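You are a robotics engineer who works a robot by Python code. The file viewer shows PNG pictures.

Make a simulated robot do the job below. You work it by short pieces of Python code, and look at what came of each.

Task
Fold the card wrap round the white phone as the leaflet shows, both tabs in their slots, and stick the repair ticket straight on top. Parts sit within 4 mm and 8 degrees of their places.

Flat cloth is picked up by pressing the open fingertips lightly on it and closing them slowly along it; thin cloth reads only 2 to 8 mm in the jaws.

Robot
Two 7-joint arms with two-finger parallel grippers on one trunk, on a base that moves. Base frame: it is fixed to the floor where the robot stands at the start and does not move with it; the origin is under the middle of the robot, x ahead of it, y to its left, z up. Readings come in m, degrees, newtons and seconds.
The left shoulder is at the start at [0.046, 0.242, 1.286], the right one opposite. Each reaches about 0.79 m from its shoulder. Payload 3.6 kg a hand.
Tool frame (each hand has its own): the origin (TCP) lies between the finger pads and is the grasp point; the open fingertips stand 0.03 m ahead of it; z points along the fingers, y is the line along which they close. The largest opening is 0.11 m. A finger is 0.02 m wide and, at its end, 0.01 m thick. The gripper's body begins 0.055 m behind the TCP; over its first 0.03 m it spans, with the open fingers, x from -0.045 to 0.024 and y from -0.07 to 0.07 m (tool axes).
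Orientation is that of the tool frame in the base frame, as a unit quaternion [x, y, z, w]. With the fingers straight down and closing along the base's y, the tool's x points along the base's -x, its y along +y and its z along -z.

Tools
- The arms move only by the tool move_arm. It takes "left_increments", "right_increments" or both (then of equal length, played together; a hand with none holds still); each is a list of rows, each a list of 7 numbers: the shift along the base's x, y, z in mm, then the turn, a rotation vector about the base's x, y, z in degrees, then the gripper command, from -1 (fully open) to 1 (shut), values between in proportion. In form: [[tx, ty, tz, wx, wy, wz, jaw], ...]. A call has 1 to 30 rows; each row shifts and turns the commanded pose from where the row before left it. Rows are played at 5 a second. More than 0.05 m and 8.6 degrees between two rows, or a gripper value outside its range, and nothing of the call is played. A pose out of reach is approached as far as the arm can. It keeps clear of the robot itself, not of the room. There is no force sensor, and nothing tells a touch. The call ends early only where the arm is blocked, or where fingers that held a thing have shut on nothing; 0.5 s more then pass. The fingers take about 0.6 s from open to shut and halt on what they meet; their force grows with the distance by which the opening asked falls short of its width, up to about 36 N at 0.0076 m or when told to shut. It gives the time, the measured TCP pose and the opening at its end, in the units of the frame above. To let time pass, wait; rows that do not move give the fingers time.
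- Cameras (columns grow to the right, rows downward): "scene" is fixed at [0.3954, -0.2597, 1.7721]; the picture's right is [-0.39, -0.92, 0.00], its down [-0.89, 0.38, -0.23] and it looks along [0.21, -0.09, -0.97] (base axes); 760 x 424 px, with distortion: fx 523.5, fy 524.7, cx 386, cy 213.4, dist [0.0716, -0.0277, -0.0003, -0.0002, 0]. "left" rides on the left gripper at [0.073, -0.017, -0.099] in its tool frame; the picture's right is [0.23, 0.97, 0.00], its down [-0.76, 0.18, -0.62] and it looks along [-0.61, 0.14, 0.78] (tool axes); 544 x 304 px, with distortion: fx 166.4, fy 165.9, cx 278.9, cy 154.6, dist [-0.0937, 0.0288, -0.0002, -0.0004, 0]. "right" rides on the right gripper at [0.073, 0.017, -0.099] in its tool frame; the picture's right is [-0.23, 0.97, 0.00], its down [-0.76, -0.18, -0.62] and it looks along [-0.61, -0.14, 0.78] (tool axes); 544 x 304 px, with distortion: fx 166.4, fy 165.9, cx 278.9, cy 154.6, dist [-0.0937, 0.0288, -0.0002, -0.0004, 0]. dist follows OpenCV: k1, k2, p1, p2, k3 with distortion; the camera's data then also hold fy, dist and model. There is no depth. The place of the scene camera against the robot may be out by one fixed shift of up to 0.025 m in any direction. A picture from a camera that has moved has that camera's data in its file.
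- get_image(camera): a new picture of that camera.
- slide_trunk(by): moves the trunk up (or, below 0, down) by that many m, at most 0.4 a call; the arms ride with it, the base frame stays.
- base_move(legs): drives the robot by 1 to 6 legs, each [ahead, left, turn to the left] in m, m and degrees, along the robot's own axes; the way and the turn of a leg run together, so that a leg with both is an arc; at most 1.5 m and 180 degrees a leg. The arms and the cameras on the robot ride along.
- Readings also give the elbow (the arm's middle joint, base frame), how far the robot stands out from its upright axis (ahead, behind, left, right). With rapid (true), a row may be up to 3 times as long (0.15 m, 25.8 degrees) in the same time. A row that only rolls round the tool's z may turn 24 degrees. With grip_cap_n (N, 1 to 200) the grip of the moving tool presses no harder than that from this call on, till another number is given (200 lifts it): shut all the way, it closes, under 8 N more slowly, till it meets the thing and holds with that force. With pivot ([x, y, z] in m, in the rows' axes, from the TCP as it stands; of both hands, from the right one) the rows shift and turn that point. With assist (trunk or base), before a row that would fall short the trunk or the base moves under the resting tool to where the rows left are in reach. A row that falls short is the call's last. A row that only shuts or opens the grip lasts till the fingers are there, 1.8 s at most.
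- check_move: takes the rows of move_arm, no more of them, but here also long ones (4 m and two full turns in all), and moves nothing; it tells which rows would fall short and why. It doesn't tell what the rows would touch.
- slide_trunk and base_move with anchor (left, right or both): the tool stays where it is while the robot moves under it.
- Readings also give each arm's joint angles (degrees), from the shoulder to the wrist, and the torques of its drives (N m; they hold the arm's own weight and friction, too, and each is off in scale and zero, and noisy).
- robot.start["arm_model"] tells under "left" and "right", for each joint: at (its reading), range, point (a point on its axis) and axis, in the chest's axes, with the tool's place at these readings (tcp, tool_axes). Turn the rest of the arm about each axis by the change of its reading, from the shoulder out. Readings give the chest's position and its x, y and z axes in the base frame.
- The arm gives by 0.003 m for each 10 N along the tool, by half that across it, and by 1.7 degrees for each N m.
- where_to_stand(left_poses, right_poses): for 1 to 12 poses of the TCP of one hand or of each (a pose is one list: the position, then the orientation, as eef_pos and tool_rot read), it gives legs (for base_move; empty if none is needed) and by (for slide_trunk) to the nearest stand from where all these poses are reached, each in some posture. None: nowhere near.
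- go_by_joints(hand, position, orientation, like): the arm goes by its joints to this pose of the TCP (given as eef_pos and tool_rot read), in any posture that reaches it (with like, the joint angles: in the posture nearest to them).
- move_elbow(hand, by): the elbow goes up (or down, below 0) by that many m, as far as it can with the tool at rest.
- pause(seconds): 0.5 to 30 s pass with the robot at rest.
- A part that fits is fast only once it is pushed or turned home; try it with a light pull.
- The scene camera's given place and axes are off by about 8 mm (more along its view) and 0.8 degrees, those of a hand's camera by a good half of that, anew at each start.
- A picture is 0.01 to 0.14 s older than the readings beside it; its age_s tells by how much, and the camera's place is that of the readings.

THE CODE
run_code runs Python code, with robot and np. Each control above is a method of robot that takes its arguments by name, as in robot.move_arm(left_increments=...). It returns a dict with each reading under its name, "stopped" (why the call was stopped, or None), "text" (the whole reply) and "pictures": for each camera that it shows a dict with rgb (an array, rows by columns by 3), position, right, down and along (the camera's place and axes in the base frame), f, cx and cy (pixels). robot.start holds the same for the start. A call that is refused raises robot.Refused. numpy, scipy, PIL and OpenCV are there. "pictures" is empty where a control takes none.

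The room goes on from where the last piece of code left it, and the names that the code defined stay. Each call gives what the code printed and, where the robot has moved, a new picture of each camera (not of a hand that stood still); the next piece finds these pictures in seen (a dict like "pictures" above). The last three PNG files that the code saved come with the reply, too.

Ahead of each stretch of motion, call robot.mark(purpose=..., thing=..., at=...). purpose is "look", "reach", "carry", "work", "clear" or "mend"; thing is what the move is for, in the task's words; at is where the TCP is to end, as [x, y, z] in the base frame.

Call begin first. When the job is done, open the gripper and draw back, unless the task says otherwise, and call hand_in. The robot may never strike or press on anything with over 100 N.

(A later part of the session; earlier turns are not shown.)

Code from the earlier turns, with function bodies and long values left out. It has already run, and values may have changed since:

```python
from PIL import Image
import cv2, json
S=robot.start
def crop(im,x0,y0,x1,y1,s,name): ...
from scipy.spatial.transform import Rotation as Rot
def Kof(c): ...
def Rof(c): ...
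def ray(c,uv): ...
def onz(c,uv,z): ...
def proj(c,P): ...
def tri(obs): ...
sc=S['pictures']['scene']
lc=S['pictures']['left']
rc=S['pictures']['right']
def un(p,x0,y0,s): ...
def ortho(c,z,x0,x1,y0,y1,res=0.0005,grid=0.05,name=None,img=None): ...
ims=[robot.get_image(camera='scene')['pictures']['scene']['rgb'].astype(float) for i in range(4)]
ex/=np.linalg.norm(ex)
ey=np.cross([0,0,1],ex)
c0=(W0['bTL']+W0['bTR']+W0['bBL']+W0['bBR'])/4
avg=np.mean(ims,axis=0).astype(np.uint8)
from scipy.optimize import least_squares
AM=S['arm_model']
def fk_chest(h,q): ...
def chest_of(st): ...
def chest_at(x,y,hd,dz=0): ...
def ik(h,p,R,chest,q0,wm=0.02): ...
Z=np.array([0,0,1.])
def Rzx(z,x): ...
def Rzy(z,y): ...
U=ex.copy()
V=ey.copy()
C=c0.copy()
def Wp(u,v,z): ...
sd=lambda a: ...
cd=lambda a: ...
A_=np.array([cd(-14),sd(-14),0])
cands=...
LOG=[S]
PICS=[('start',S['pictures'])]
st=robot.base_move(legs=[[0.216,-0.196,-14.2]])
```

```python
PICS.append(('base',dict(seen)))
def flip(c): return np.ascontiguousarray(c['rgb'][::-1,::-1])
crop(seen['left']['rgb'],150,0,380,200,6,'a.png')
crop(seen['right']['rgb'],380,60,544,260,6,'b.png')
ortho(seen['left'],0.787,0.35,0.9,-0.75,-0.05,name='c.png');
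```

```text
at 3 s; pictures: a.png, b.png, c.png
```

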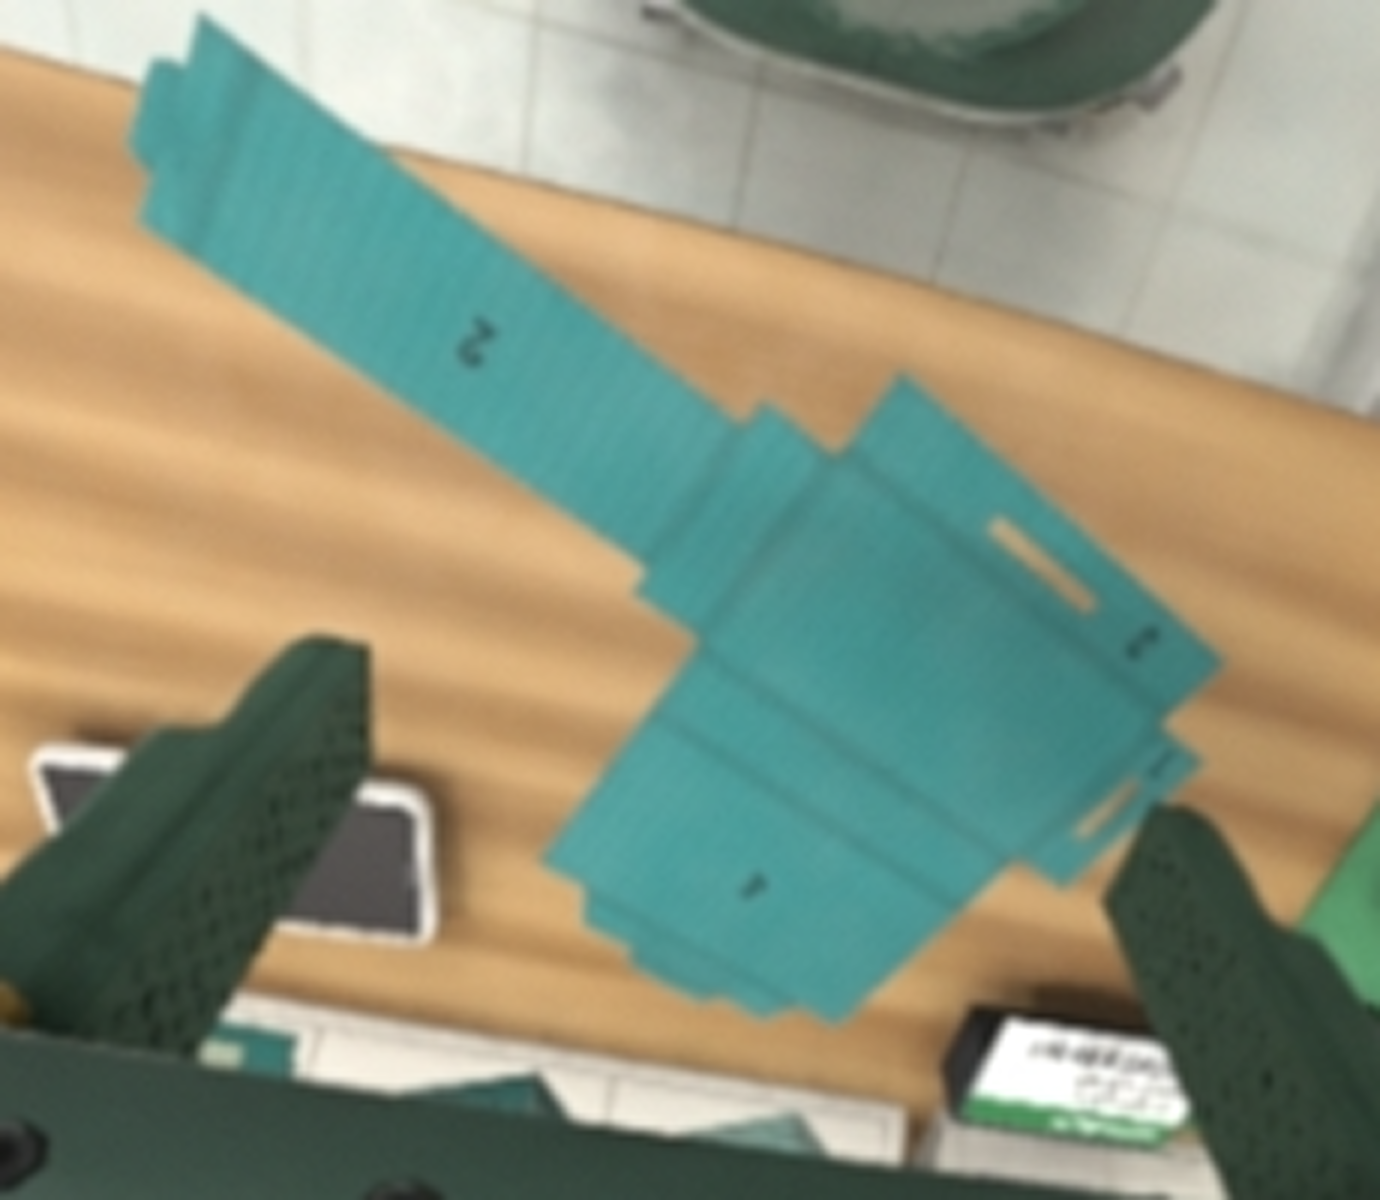

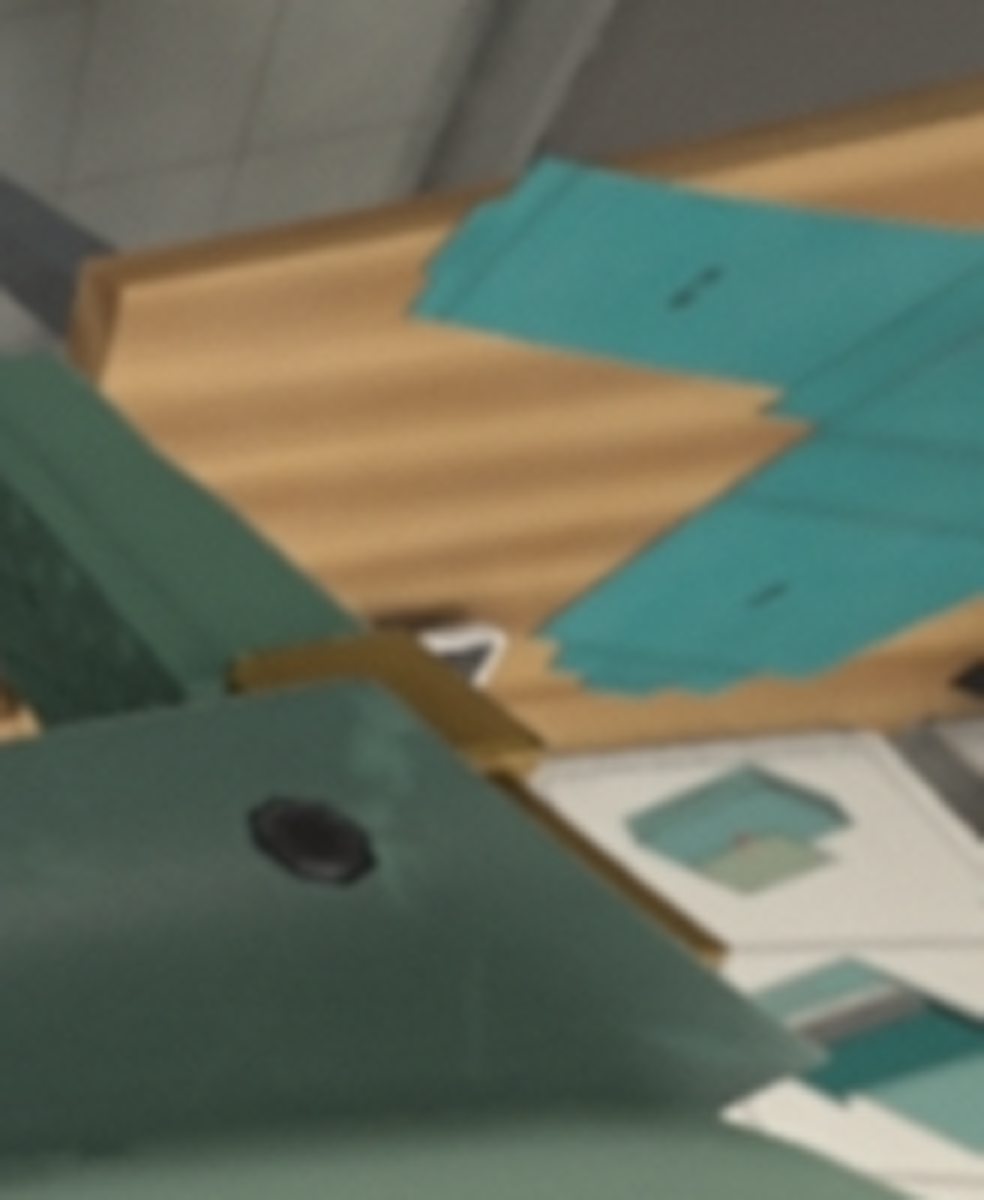

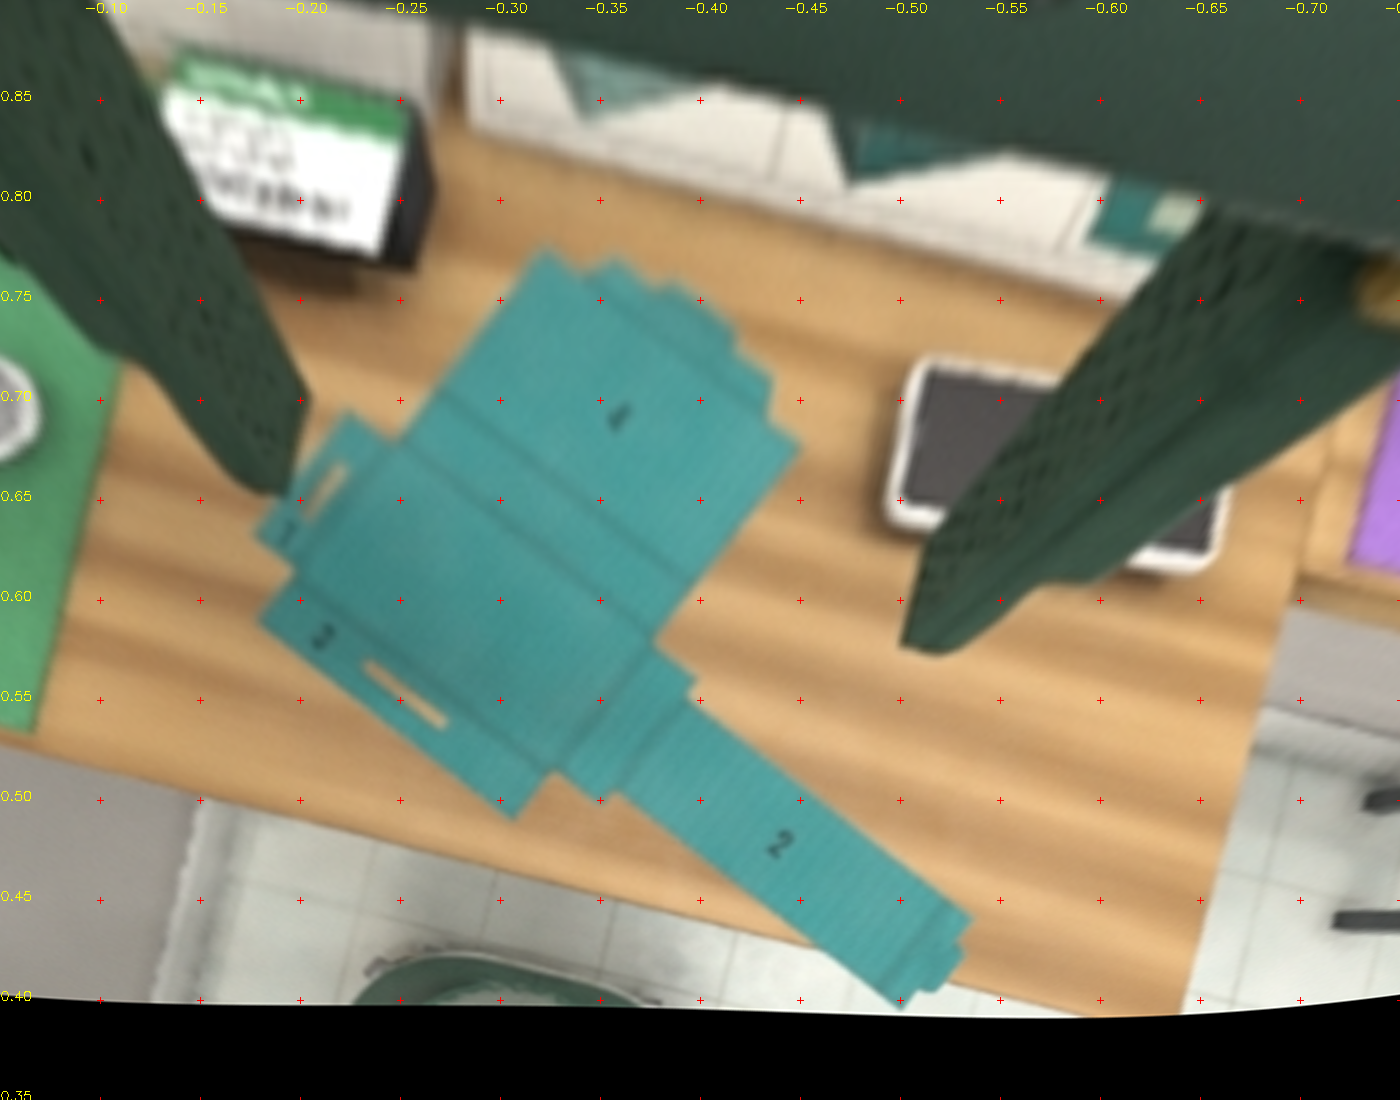

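```python
def pose(h,st=None):
    st=st or LOG[-1]
    return np.array(st[h+'_eef_pos'],float),Rot.from_quat(st[h+'_tool_rot']).as_matrix()
def jaw(w): return float(np.clip(1-2*w/0.11,-1,1))
def seg(p0,R0,p1,R1,j0,j1,n=None,vmax=0.035,wmax=7.5):
    rv=Rot.from_matrix(R1@R0.T).as_rotvec(degrees=True)
    if n is None: n=max(1,int(np.ceil(max(np.linalg.norm(p1-p0)/vmax,np.linalg.norm(rv)/wmax))))
    return [list(map(float,np.r_[(p1-p0)*1000/n,rv/n,j0+(j1-j0)*(i+1)/n])) for i in range(n)]
robot.mark(purpose='reach',thing='card wrap and white phone',at=[0.514,-0.345,0.96])
st=robot.slide_trunk(by=-0.08);LOG.append(st);print(st['text'])
L_=np.cross(Z,A_)
p,R=pose('right')
pl=np.array([0.63,-0.56,0.98]);Rl=Rzx(A_*cd(42)-Z*sd(42),-L_)
print(robot.check_move(right_increments=seg(p,R,pl,Rl,-1,-1))['text'])
print(ik('right',pl,Rl,chest_of(st),np.array([70,25,-100,60,-105,75,85.])))
print(ik('right',pl,Rl,chest_of(st),np.array(st['right_joint angles'])))
```

```text
t: 4.7
left_eef_pos: [0.5145, -0.3447, 0.9618]
left_tool_rot: [0.124, 0.992, 0.0, 0.0]
left_grip_width: 0.11
left_joint angles: [110.5, 1.5, -111.4, 107.8, 118.8, -78.3, 124.5]
left_joint torques: [12.78, 1.34, 7.1, -2.48, -0.17, -0.4, 0.0]
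left_elbow: [0.6012, -0.0954, 1.2635]
right_eef_pos: [0.2096, -0.818, 0.9536]
right_tool_rot: [0.124, 0.992, 0.001, -0.001]
right_grip_width: 0.1102
right_joint angles: [-8.6, 139.0, -67.3, 119.1, -2.9, 20.2, 99.7]
right_joint torques: [2.31, 14.08, 0.59, -1.41, -0.23, 0.05, 0.04]
right_elbow: [0.2094, -0.7038, 1.4071]
trunk travel left (down, up): [-0.32, 0.443]
robot x, y, heading: [0.19, -0.2204, -14.1]
stands out: [0.436, 0.296, 0.305, 0.646]
chest position: [0.2351, -0.2299, 1.2073]
chest axes: [[0.9613, -0.243, -0.1301], [0.2451, 0.9695, 0.0001], [0.1261, -0.032, 0.9915]]
every row is in reach
(array([ 117.6905,   47.6592, -131.8612,  125.3749, -164.    ,   68.0913,  172.    ]), np.float64(1.6181352494218244), array([ 0.3541, -0.7318,  1.2651]))
(array([-52.004 , 143.962 ,  30.1787, 127.3551,  40.8665, -63.8489,  50.7287]), np.float64(0.0007836997015516489), array([ 0.383 , -0.6934,  1.316 ]))
at 5 s; pictures: scene, right, left
```

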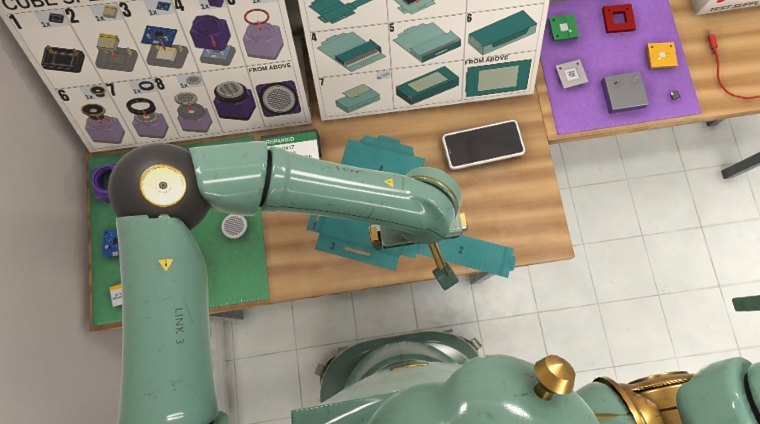

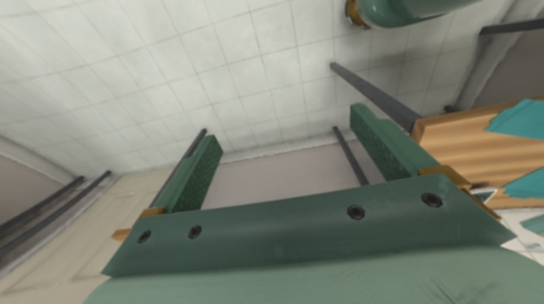

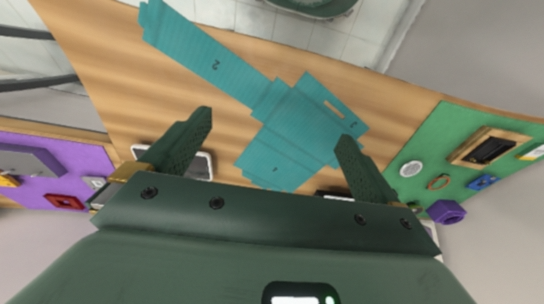

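```python
PICS.append(('low',dict(seen)))
MOUNT={}
for h in('left','right'):
    ts=[];Rs=[]
    for s_,(n,P) in zip(LOG,PICS):
        p,R=pose(h,s_);c=P[h];ts.append(R.T@(c['position']-p));Rs.append(Rof(c)@R)
    print(np.array(ts))
    MOUNT[h]=(np.mean(ts,0),Rot.from_matrix(Rs).mean().as_matrix());print(MOUNT[h])
def cam_at(h,p,R):
    c=dict(S['pictures'][h]);M=MOUNT[h][1]@R.T
    c.update(position=p+R@MOUNT[h][0],right=M[0],down=M[1],along=M[2]);return c
def drawpoly(img,c,P,col=(255,0,0),closed=True,s=1,off=(0,0),th=1):
    P=np.array(P);Q=np.vstack([P,P[:1]]) if closed else P
    pts=np.vstack([np.linspace(a,b,12) for a,b in zip(Q[:-1],Q[1:])])
    uv=proj(c,pts);ok=np.abs(uv).max(1)<3000
    uv=((uv[ok]-off+.5)*s-.5)
    if len(uv)>1: cv2.polylines(img,[np.round(uv*16).astype(np.int32)],False,col,th,cv2.LINE_AA,4)
up=A_*sd(28)+Z*cd(28);b0=np.array([0.835,-0.285,0.785]);b1=np.array([0.72,-0.715,0.785])
out=[]
def ikall(h,p,R,chest):
    res=[]
    for q0 in ([60,30,-80,80,90,-80,0],[60,30,-80,80,-90,80,0],[10,20,-30,90,0,-40,0],[10,20,-30,90,0,40,0],[60,30,-80,80,90,-80,120],[60,30,-80,80,90,-80,-120]):
        q,e,el=ik(h,p,R,chest,np.array(q0,float))
        if e<0.05 and not any(np.abs(q-r).max()<15 for r in res): res.append(q)
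    return np.round(res)
for pl,Rl in [(np.array([0.68,-0.56,1.0]),Rzx(A_*cd(40)-Z*sd(40),-L_)),(np.array([0.68,-0.56,1.0]),Rzx(A_*cd(25)-Z*sd(25),-L_-Z)),(np.array([0.68,-0.56,1.02]),Rzx(A_*cd(30)-Z*sd(30),-Z)),(np.array([0.68,-0.56,1.0]),Rzx(A_*cd(30)-Z*sd(30),-L_))]:
    c=cam_at('right',pl,Rl);img=c['rgb'].copy()
    drawpoly(img,c,[b0,b1,b1+up*.36,b0+up*.36]);drawpoly(img,c,[b0+up*.21,b1+up*.21,b1+up*.31,b0+up*.31],(0,0,255));out.append(img)
    print(ikall('right',pl,Rl,chest_of(LOG[-1])))
Image.fromarray(np.vstack([np.hstack(out[:2]),np.hstack(out[2:])])).save('a.png')
for n,p,R in cands['right']: print(n,ikall('right',p,R,chest_of(LOG[-1])))
```

```text
[[ 0.0722 -0.0193 -0.0982]
 [ 0.0746 -0.0191 -0.0978]
 [ 0.0737 -0.0183 -0.0974]]
(array([ 0.0735, -0.0189, -0.0978]), array([[ 0.2288,  0.9735, -0.    ],
       [-0.7611,  0.1789, -0.6235],
       [-0.607 ,  0.1427,  0.7818]]))
[[ 0.0748  0.0168 -0.0988]
 [ 0.0738  0.0164 -0.0985]
 [ 0.0732  0.016  -0.0987]]
(array([ 0.0739,  0.0164, -0.0987]), array([[-0.2266,  0.974 , -0.0008],
       [-0.7609, -0.1775, -0.6242],
       [-0.6081, -0.1409,  0.7813]]))
[[  65.   48.  -67.  118.   52.  -90.    3.]
 [  34.   23.  -23.  118.   44. -106.  -26.]
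 [  45.   38.  -41.  118.   49. -100.  -11.]
 [  92.   51.  -99.  118.   52.  -79.   17.]]
[[  64.   51.  -76.  121.   27.  -82.   56.]
 [  23.   17.  -17.  121.   21.  -82.    1.]
 [  88.   51. -105.  121.  162.   81. -154.]]
[[ 60.  49. -63. 122.  39. -88.  95.]
 [ 44.  41. -44. 122.  37. -92.  81.]
 [ 27.  11. -13. 122.  29. -96.  46.]]
[[  61.   50.  -68.  121.   35.  -85.    7.]
 [  29.   25.  -25.  121.   30.  -91.  -29.]
 [  92.   51. -106.  121.   36.  -79.   27.]]
phone [[  70.   35.  -78.   76.   99.  -97.  -23.]
 [  78.   35.  -91.   76. -129.   88.  104.]
 [  52.   26.  -44.   76.   87. -120.  -22.]]
place [[  73.    8.  -96.   84.   95.  -95.   42.]
 [  69.    8.  -90.   84. -149.  101.  160.]
 [  38.   -5.  -47.   84.   72. -137.   36.]
 [  55.    5.  -71.   84.   86. -118.   42.]]
strapend [[  52.   61.  -82.  129.   80.  -94.  122.]
 [  86.   57. -123.  129. -145.   74.  -95.]
 [   1.  -22.   14.  129.   44. -153.   62.]
 [  15.   49.  -38.  129.   84. -120.  118.]]
strapside [[  13.   39.  -78.  128.    7. -128.   54.]
 [ -14.   28.  -48.  128.  -21. -100.   20.]
 [ -32.    4.  -26.  128.  -39.  -67.  -11.]
 [  29.   40.  -95.  128.   24. -141.   74.]]
strapside2 [[  30.   -7.  -84.   89.  -15. -143.  -42.]
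 [  15.  -10.  -69.   89.  -49. -115.  -64.]
 [  10.  -13.  -64.   89.   53.  107.   44.]]
lid [[  73.   -4.  -75.   29.   91.  -92.   -5.]
 [  79.   -4.  -98.   29. -118.   84.  125.]
 [  65.  -10.  -36.   29.   56. -102.   -9.]
 [  68.   -7.  -53.   29.   72.  -98.   -6.]]
hold [[  49.   30.  -74.  109.   65.  -73.   26.]
 [  36.   25.  -57.  109. -164.   84.  151.]
 [  22.   14.  -39.  109.   62.  -98.   10.]
 [  62.   32.  -90.  109.   64.  -61.   33.]]
tab4 [[  73.   -6. -112.   95.   82. -124.   88.]
 [  15.  -13.  -56.   95.    9. -127.   26.]
 [  55.   -2.  -94.   95.   71. -141.   81.]]
at 5 s; pictures: a.png
```

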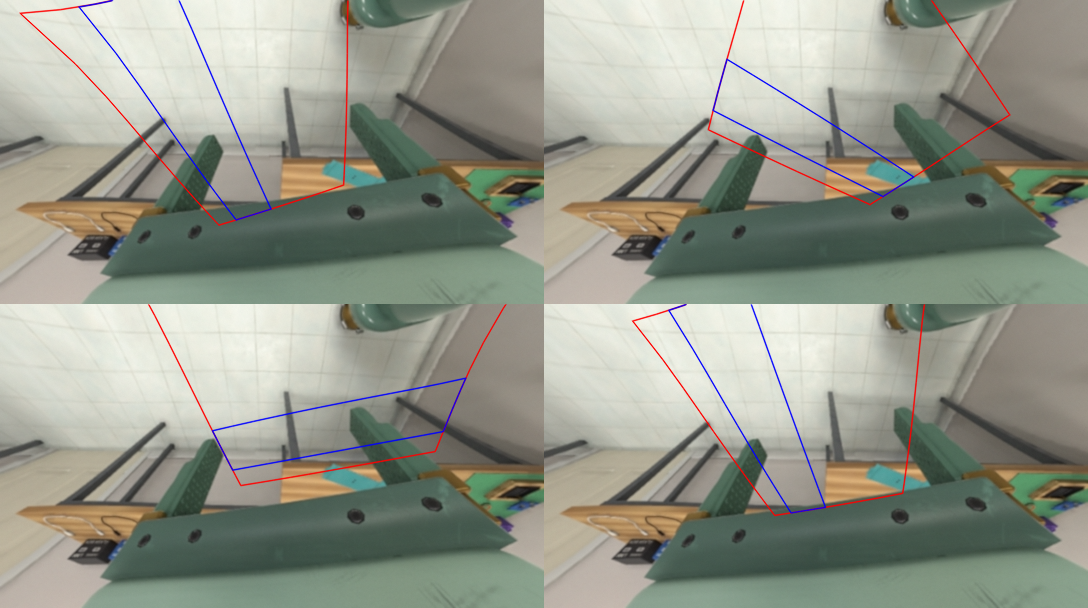

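```python
C=np.array([0.598,-0.287,0.787])
JAW={'left':-1.,'right':-1.}
def play(L=None,R=None,**kw):
    n=max(len(L or []),len(R or []))
    if L: L=L+[[0,0,0,0,0,0,L[-1][6]]]*(n-len(L))
    if R: R=R+[[0,0,0,0,0,0,R[-1][6]]]*(n-len(R))
    for i in range(0,n,30):
        a={}
        if L: a['left_increments']=L[i:i+30];JAW['left']=L[i:i+30][-1][6]
        if R: a['right_increments']=R[i:i+30];JAW['right']=R[i:i+30][-1][6]
        st=robot.move_arm(**a,**kw);LOG.append(st)
        if st['stopped']: print('STOPPED',st['stopped']);break
    return st
def toW(p): d=np.array(p)-C;return np.array([d@U,d@V,d@Z]).T*1000
def rep(*hs):
    st=LOG[-1]
    for h in hs or('left','right'):
        p,R=pose(h);print(h,'t',st['t'],p,'W',np.round(toW(p),1),'w',st[h+'_grip_width'],'q',st[h+'_joint angles'],'tau',st[h+'_joint torques'])
p,R=pose('left');pt=Wp(-140,0,130)
robot.mark(purpose='reach',thing='wall 1 of the card wrap',at=list(pt))
st=play(L=seg(p,R,pt,Rzx(-Z,-V),-1,-1));print(st['text'])
pl,Rl=np.array([0.67,-0.58,1.02]),Rzx(A_*cd(33)-Z*sd(33),-L_-Z)
robot.mark(purpose='look',thing='leaflet',at=list(pl))
try:
    st=robot.go_by_joints(hand='right',position=list(pl),orientation=list(Rot.from_matrix(Rl).as_quat()),like=[60,48,-68,118,42,-88,45]);LOG.append(st);print(st['text'])
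except robot.Refused as e: print('refused',e)
```

```text
t: 6.7
left_eef_pos: [0.685, -0.1767, 0.9144]
left_tool_rot: [0.328, 0.945, 0.002, 0.0]
left_grip_width: 0.11
left_joint angles: [100.8, 34.9, -112.7, 102.2, 111.8, -82.0, 66.5]
left_joint torques: [15.1, 0.25, 7.26, -1.53, 0.05, -0.53, 0.07]
left_elbow: [0.6146, 0.0859, 1.2091]
right_eef_pos: [0.2107, -0.819, 0.9529]
right_tool_rot: [0.124, 0.992, 0.001, -0.002]
right_grip_width: 0.1102
right_joint angles: [-8.7, 138.9, -67.2, 119.1, -3.0, 20.1, 99.8]
right_joint torques: [2.37, 14.8, 0.5, -1.25, -0.13, 0.11, 0.05]
right_elbow: [0.206, -0.7041, 1.4121]
left joints allow a turn about the tool's z of: [250.0, -120.0]
trunk travel left (down, up): [-0.32, 0.443]
robot x, y, heading: [0.19, -0.2204, -14.1]
stands out: [0.524, 0.296, 0.47, 0.647]
chest position: [0.2354, -0.2302, 1.2072]
chest axes: [[0.9612, -0.243, -0.1305], [0.2451, 0.9695, 0.0003], [0.1265, -0.0323, 0.9914]]
t: 9.8
left_eef_pos: [0.6852, -0.1763, 0.9144]
left_tool_rot: [0.327, 0.945, 0.002, -0.001]
left_grip_width: 0.11
left_joint angles: [101.0, 34.8, -113.0, 102.2, 111.8, -81.8, 66.6]
left_joint torques: [14.97, 0.0, 7.42, -0.99, -0.09, -0.37, 0.05]
left_elbow: [0.615, 0.0843, 1.2116]
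right_eef_pos: [0.6698, -0.5791, 1.0187]
right_tool_rot: [-0.271, 0.836, -0.251, 0.406]
right_grip_width: 0.1102
right_joint angles: [60.7, 53.1, -62.7, 122.9, 44.1, -86.3, 42.5]
right_joint torques: [7.75, 4.59, 5.23, 2.6, -0.83, 0.18, 0.08]
right_elbow: [0.3077, -0.738, 1.0923]
trunk travel left (down, up): [-0.32, 0.443]
robot x, y, heading: [0.19, -0.2204, -14.1]
stands out: [0.611, 0.296, 0.47, 0.547]
chest position: [0.2352, -0.2316, 1.2066]
chest axes: [[0.9612, -0.2429, -0.1305], [0.245, 0.9695, 0.0001], [0.1265, -0.0321, 0.9914]]
at 10 s; pictures: scene, right, left
```

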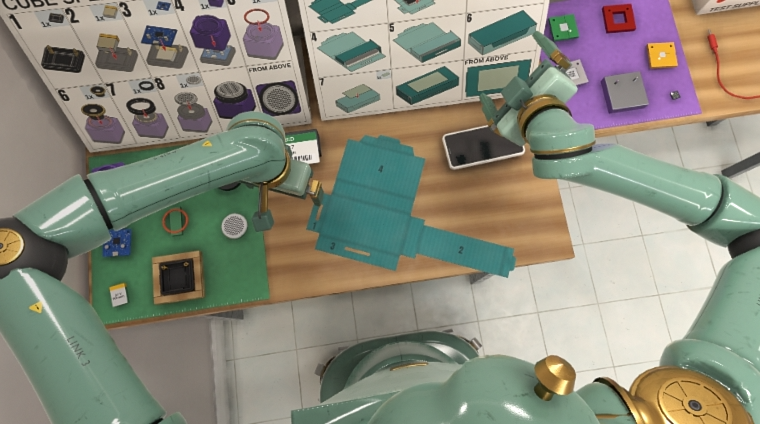

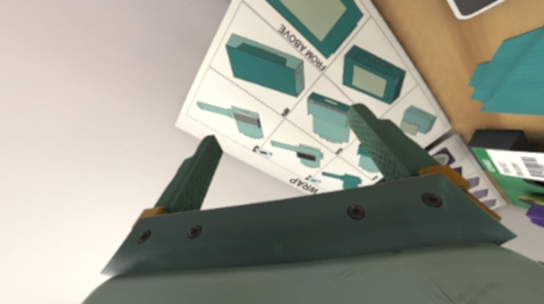

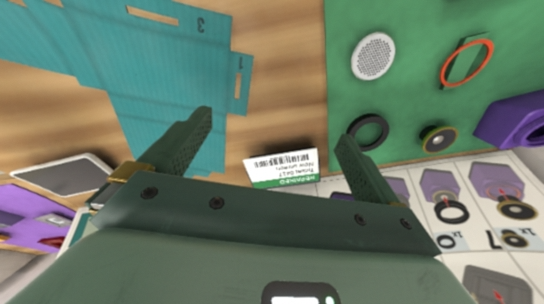

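```python
PICS.append(('leaf',dict(seen)))
def avgpic(cam,n=4):
    ps=[robot.get_image(camera=cam)['pictures'][cam] for i in range(n)]
    c=dict(ps[-1]);c['rgb']=np.mean([p['rgb'] for p in ps],0).round().astype(np.uint8);return c
def planeview(c,o,ax,ay,x0,x1,y0,y1,res=0.0005,name=None,grid=None):
    xs=np.arange(x0,x1,res);ys=np.arange(y1,y0,-res)
    X,Y=np.meshgrid(xs,ys)
    uv=proj(c,o+X.reshape(-1,1)*ax+Y.reshape(-1,1)*ay).astype(np.float32)
    im=np.ascontiguousarray(cv2.remap(c['rgb'],uv[:,0].reshape(X.shape),uv[:,1].reshape(X.shape),cv2.INTER_CUBIC))
    if grid:
        gx=np.arange(np.ceil(x0/grid)*grid,x1,grid);gy=np.arange(np.ceil(y0/grid)*grid,y1,grid)
        for x in gx:
            cv2.putText(im,'%d'%round(x*1000),(int((x-x0)/res)-12,12),0,0.4,(255,255,0),1)
            for y in gy: cv2.drawMarker(im,(int(round((x-x0)/res)),int(round((y1-y)/res))),(255,0,0),0,5,1)
        for y in gy: cv2.putText(im,'%d'%round(y*1000),(0,int((y1-y)/res)+4),0,0.4,(255,255,0),1)
    if name: Image.fromarray(im).save(name)
    return im
c=avgpic('right')
planeview(c,b0,-L_,up,-0.02,0.48,-0.02,0.40,0.0004,'a.png')
crop(c['rgb'],440,0,544,220,6,'b.png')
c=avgpic('left')
crop(c['rgb'],100,0,340,200,6,'c.png')
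```

```text
at 10 s; pictures: a.png, b.png, c.png
```

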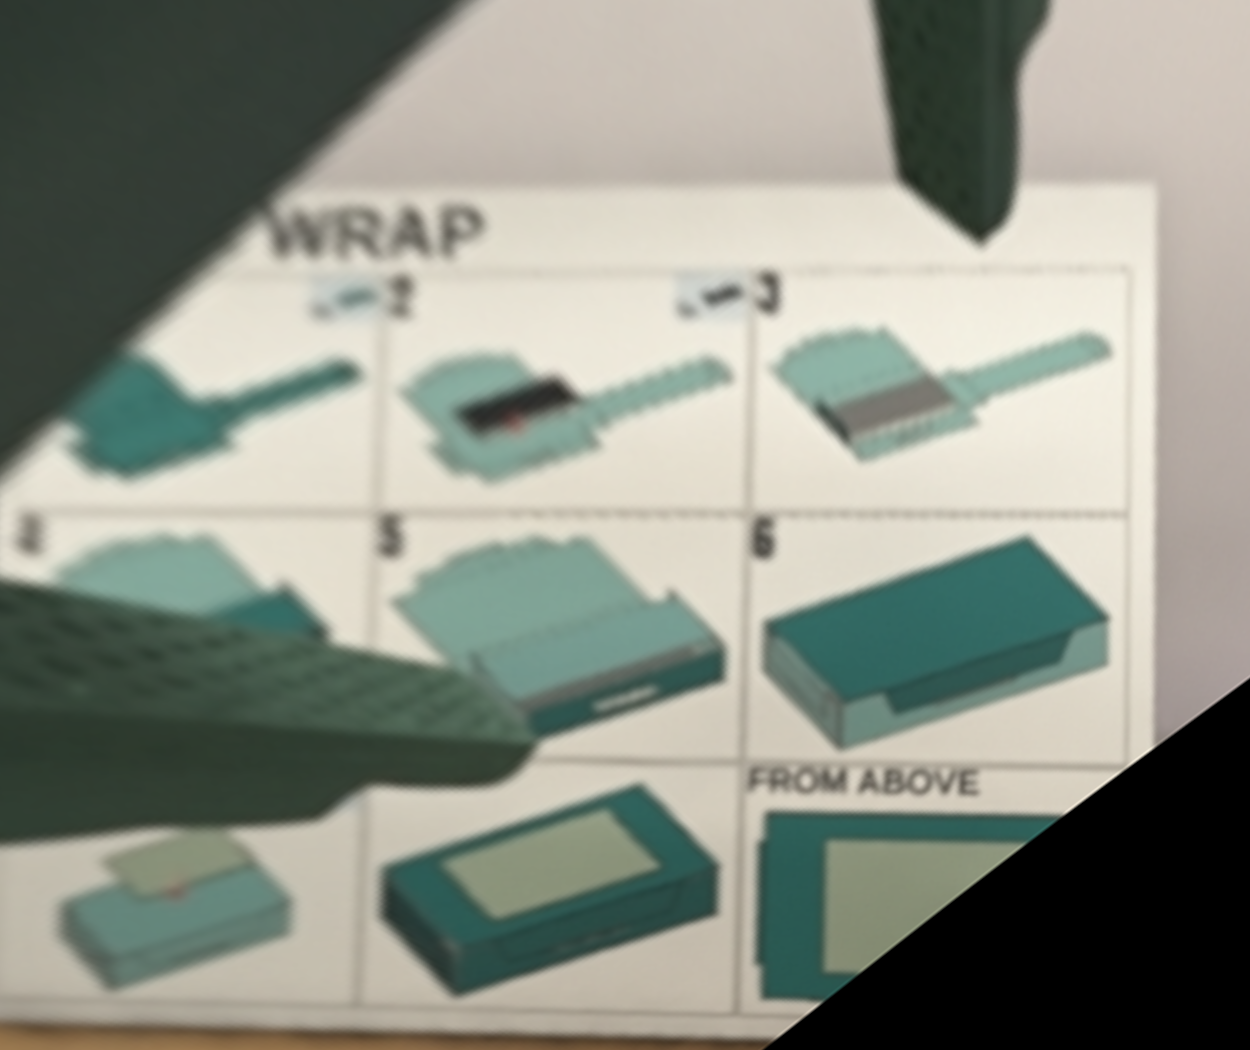

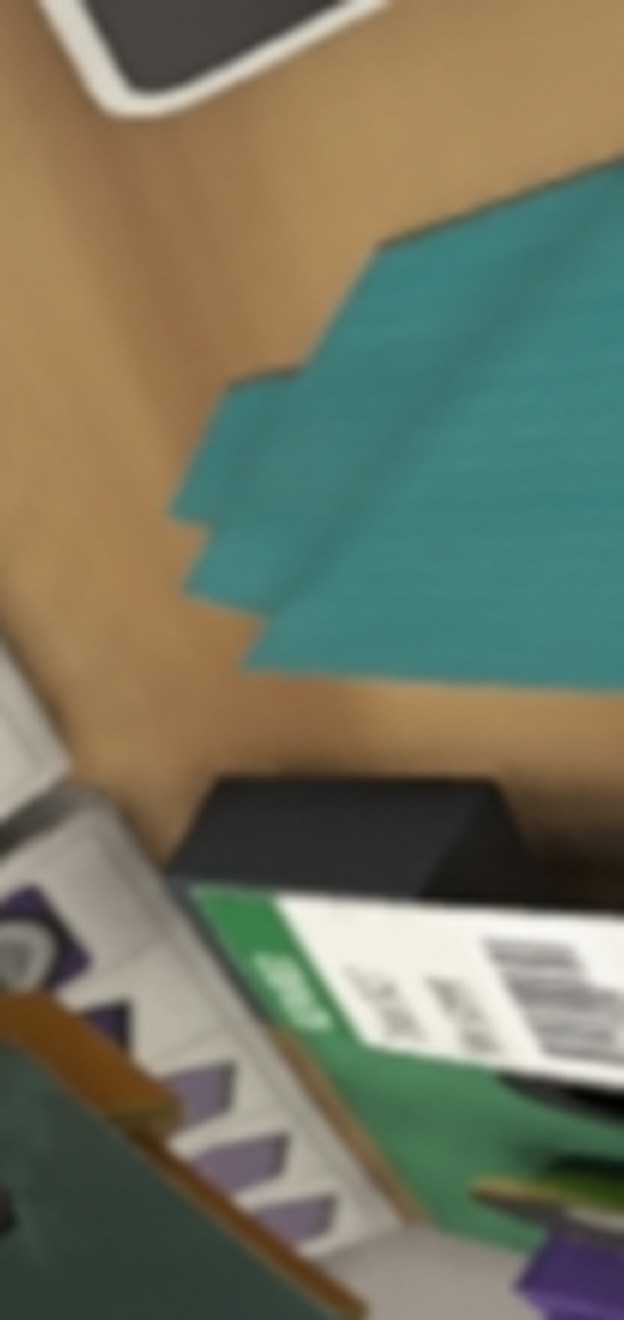

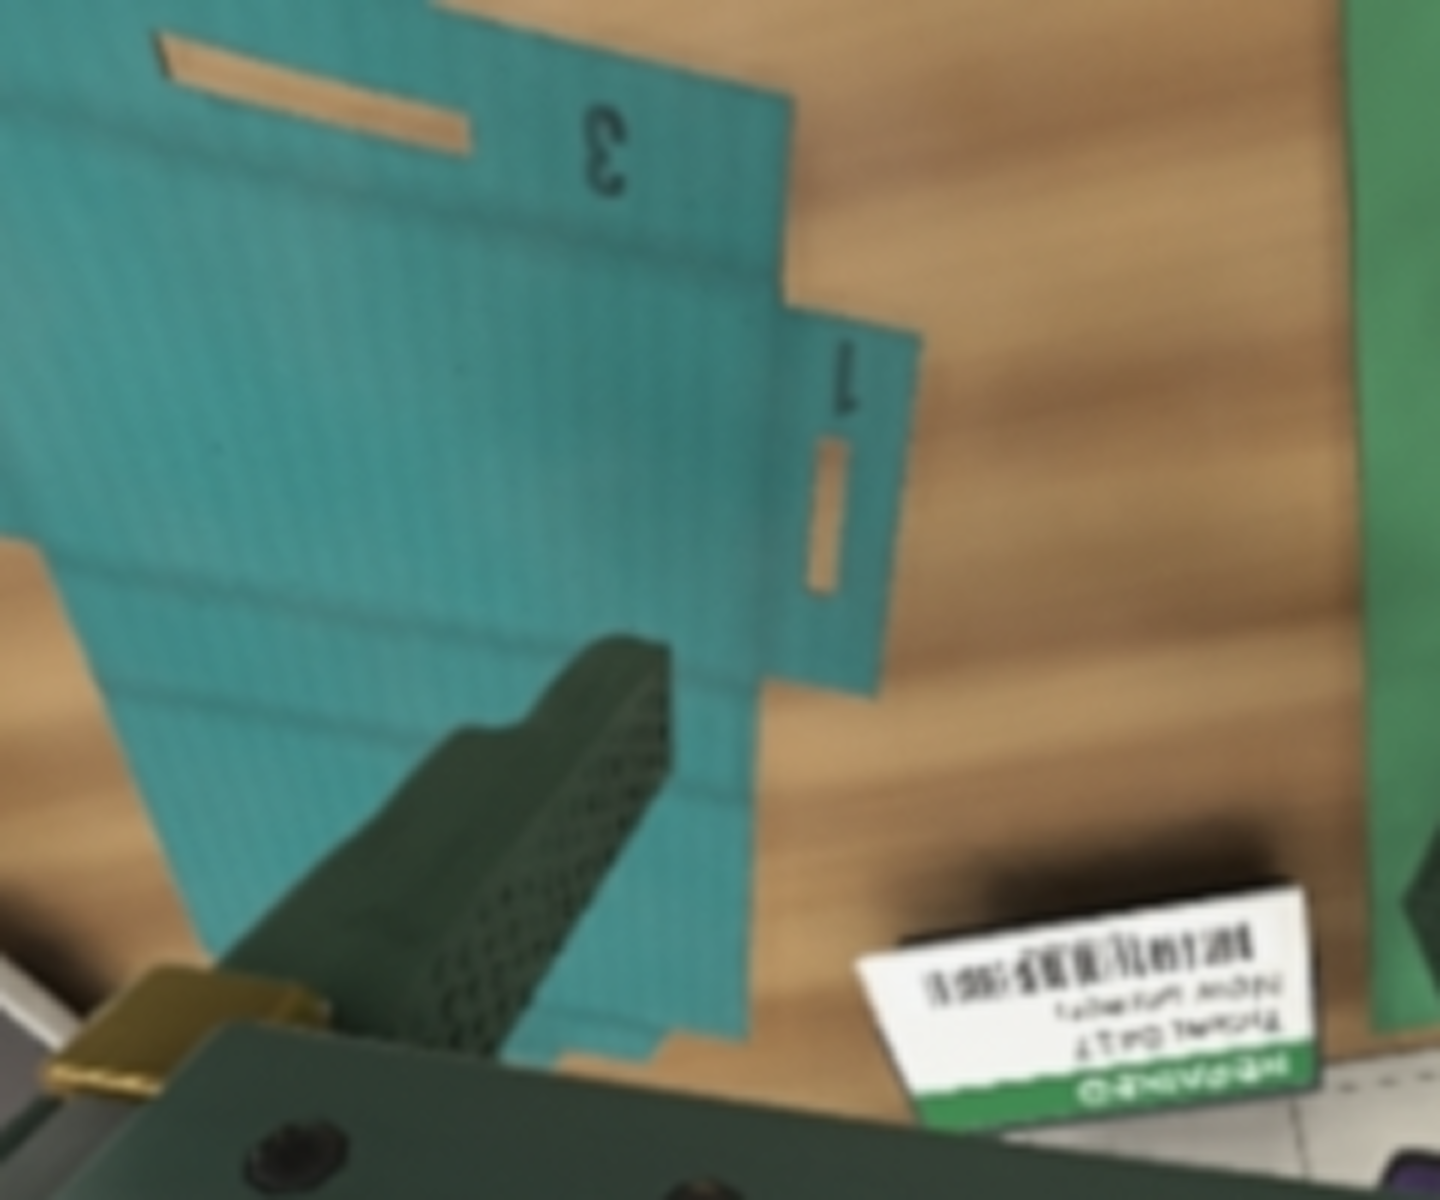

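```python
def hd(a): return np.array([cd(a),sd(a),0.])
p,R=pose('right');pt=np.array([0.655,-0.565,0.895])
robot.mark(purpose='reach',thing='white phone',at=list(pt))
st=play(R=seg(p,R,pt,Rzx(-Z,hd(-101.5)),-1,-1));rep()
```

```text
left t 12.2 [ 0.6852 -0.1764  0.9145] W [-140.8   -0.2  127.5] w 0.11 q [101.0, 34.8, -113.0, 102.2, 111.8, -81.8, 66.6] tau [14.59, 0.1, 7.73, -1.37, -0.05, -0.37, -0.03]
right t 12.2 [ 0.6564 -0.5649  0.8964] W [181.7 218.2 109.4] w 0.1102 q [74.3, 36.8, -75.9, 84.1, 105.7, -106.5, -13.6] tau [10.84, 2.26, 5.26, 2.19, -0.25, 0.19, 0.07]
at 12 s; pictures: scene, right
```

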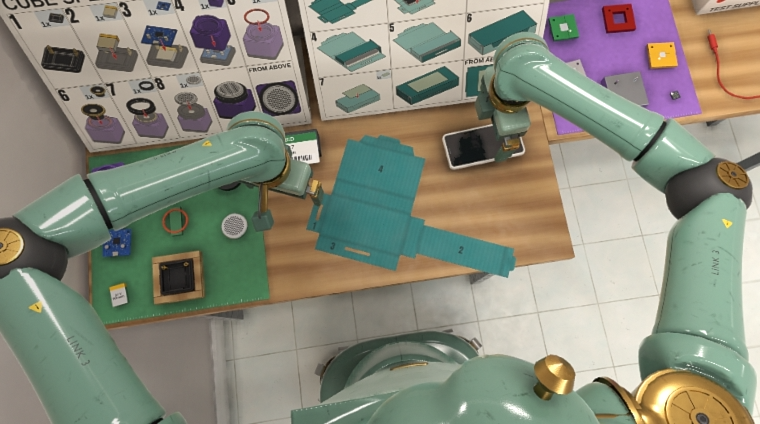

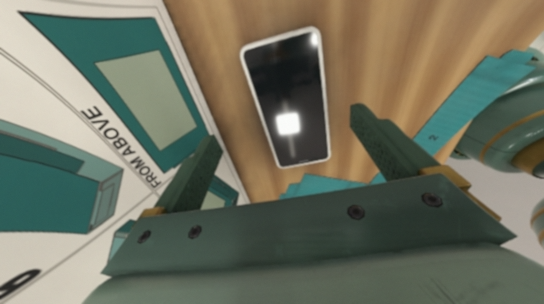

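```python
PICS.append(('prephone',dict(seen)))
print([n for n,_ in PICS],len(LOG))
tips=np.array([[sx*.01,sy*.055,.03] for sy in(-1,1) for sx in(1,-1)])
outs=[]
for h in('left','right'):
    c=cam_at(h,np.zeros(3),np.eye(3));print(proj(c,tips))
    img=cv2.resize((255*(S['pictures'][h]['rgb'][90:220,130:430]/255.)**.6).astype(np.uint8),None,fx=5,fy=5,interpolation=cv2.INTER_CUBIC)
    for sy in(-1,1):
        drawpoly(img,c,[[.01,sy*.055,-.03],[.01,sy*.055,.03],[-.01,sy*.055,.03],[-.01,sy*.055,-.03]],s=5,off=(130,90))
        drawpoly(img,c,[[.01,sy*.055,.03],[.01,sy*.065,.03],[.01,sy*.065,0]],(0,0,255),False,s=5,off=(130,90))
    outs.append(img)
Image.fromarray(np.vstack(outs)).save('a.png')
```

```text
['start', 'base', 'low', 'leaf', 'prephone'] 6
[[218.0571 108.3778]
 [217.7159 129.1551]
 [342.0666 134.6652]
 [332.9155 151.5933]]
[[218.3022 133.7598]
 [227.2314 150.7247]
 [342.1384 107.8336]
 [342.237  128.5244]]
at 12 s; pictures: a.png
```

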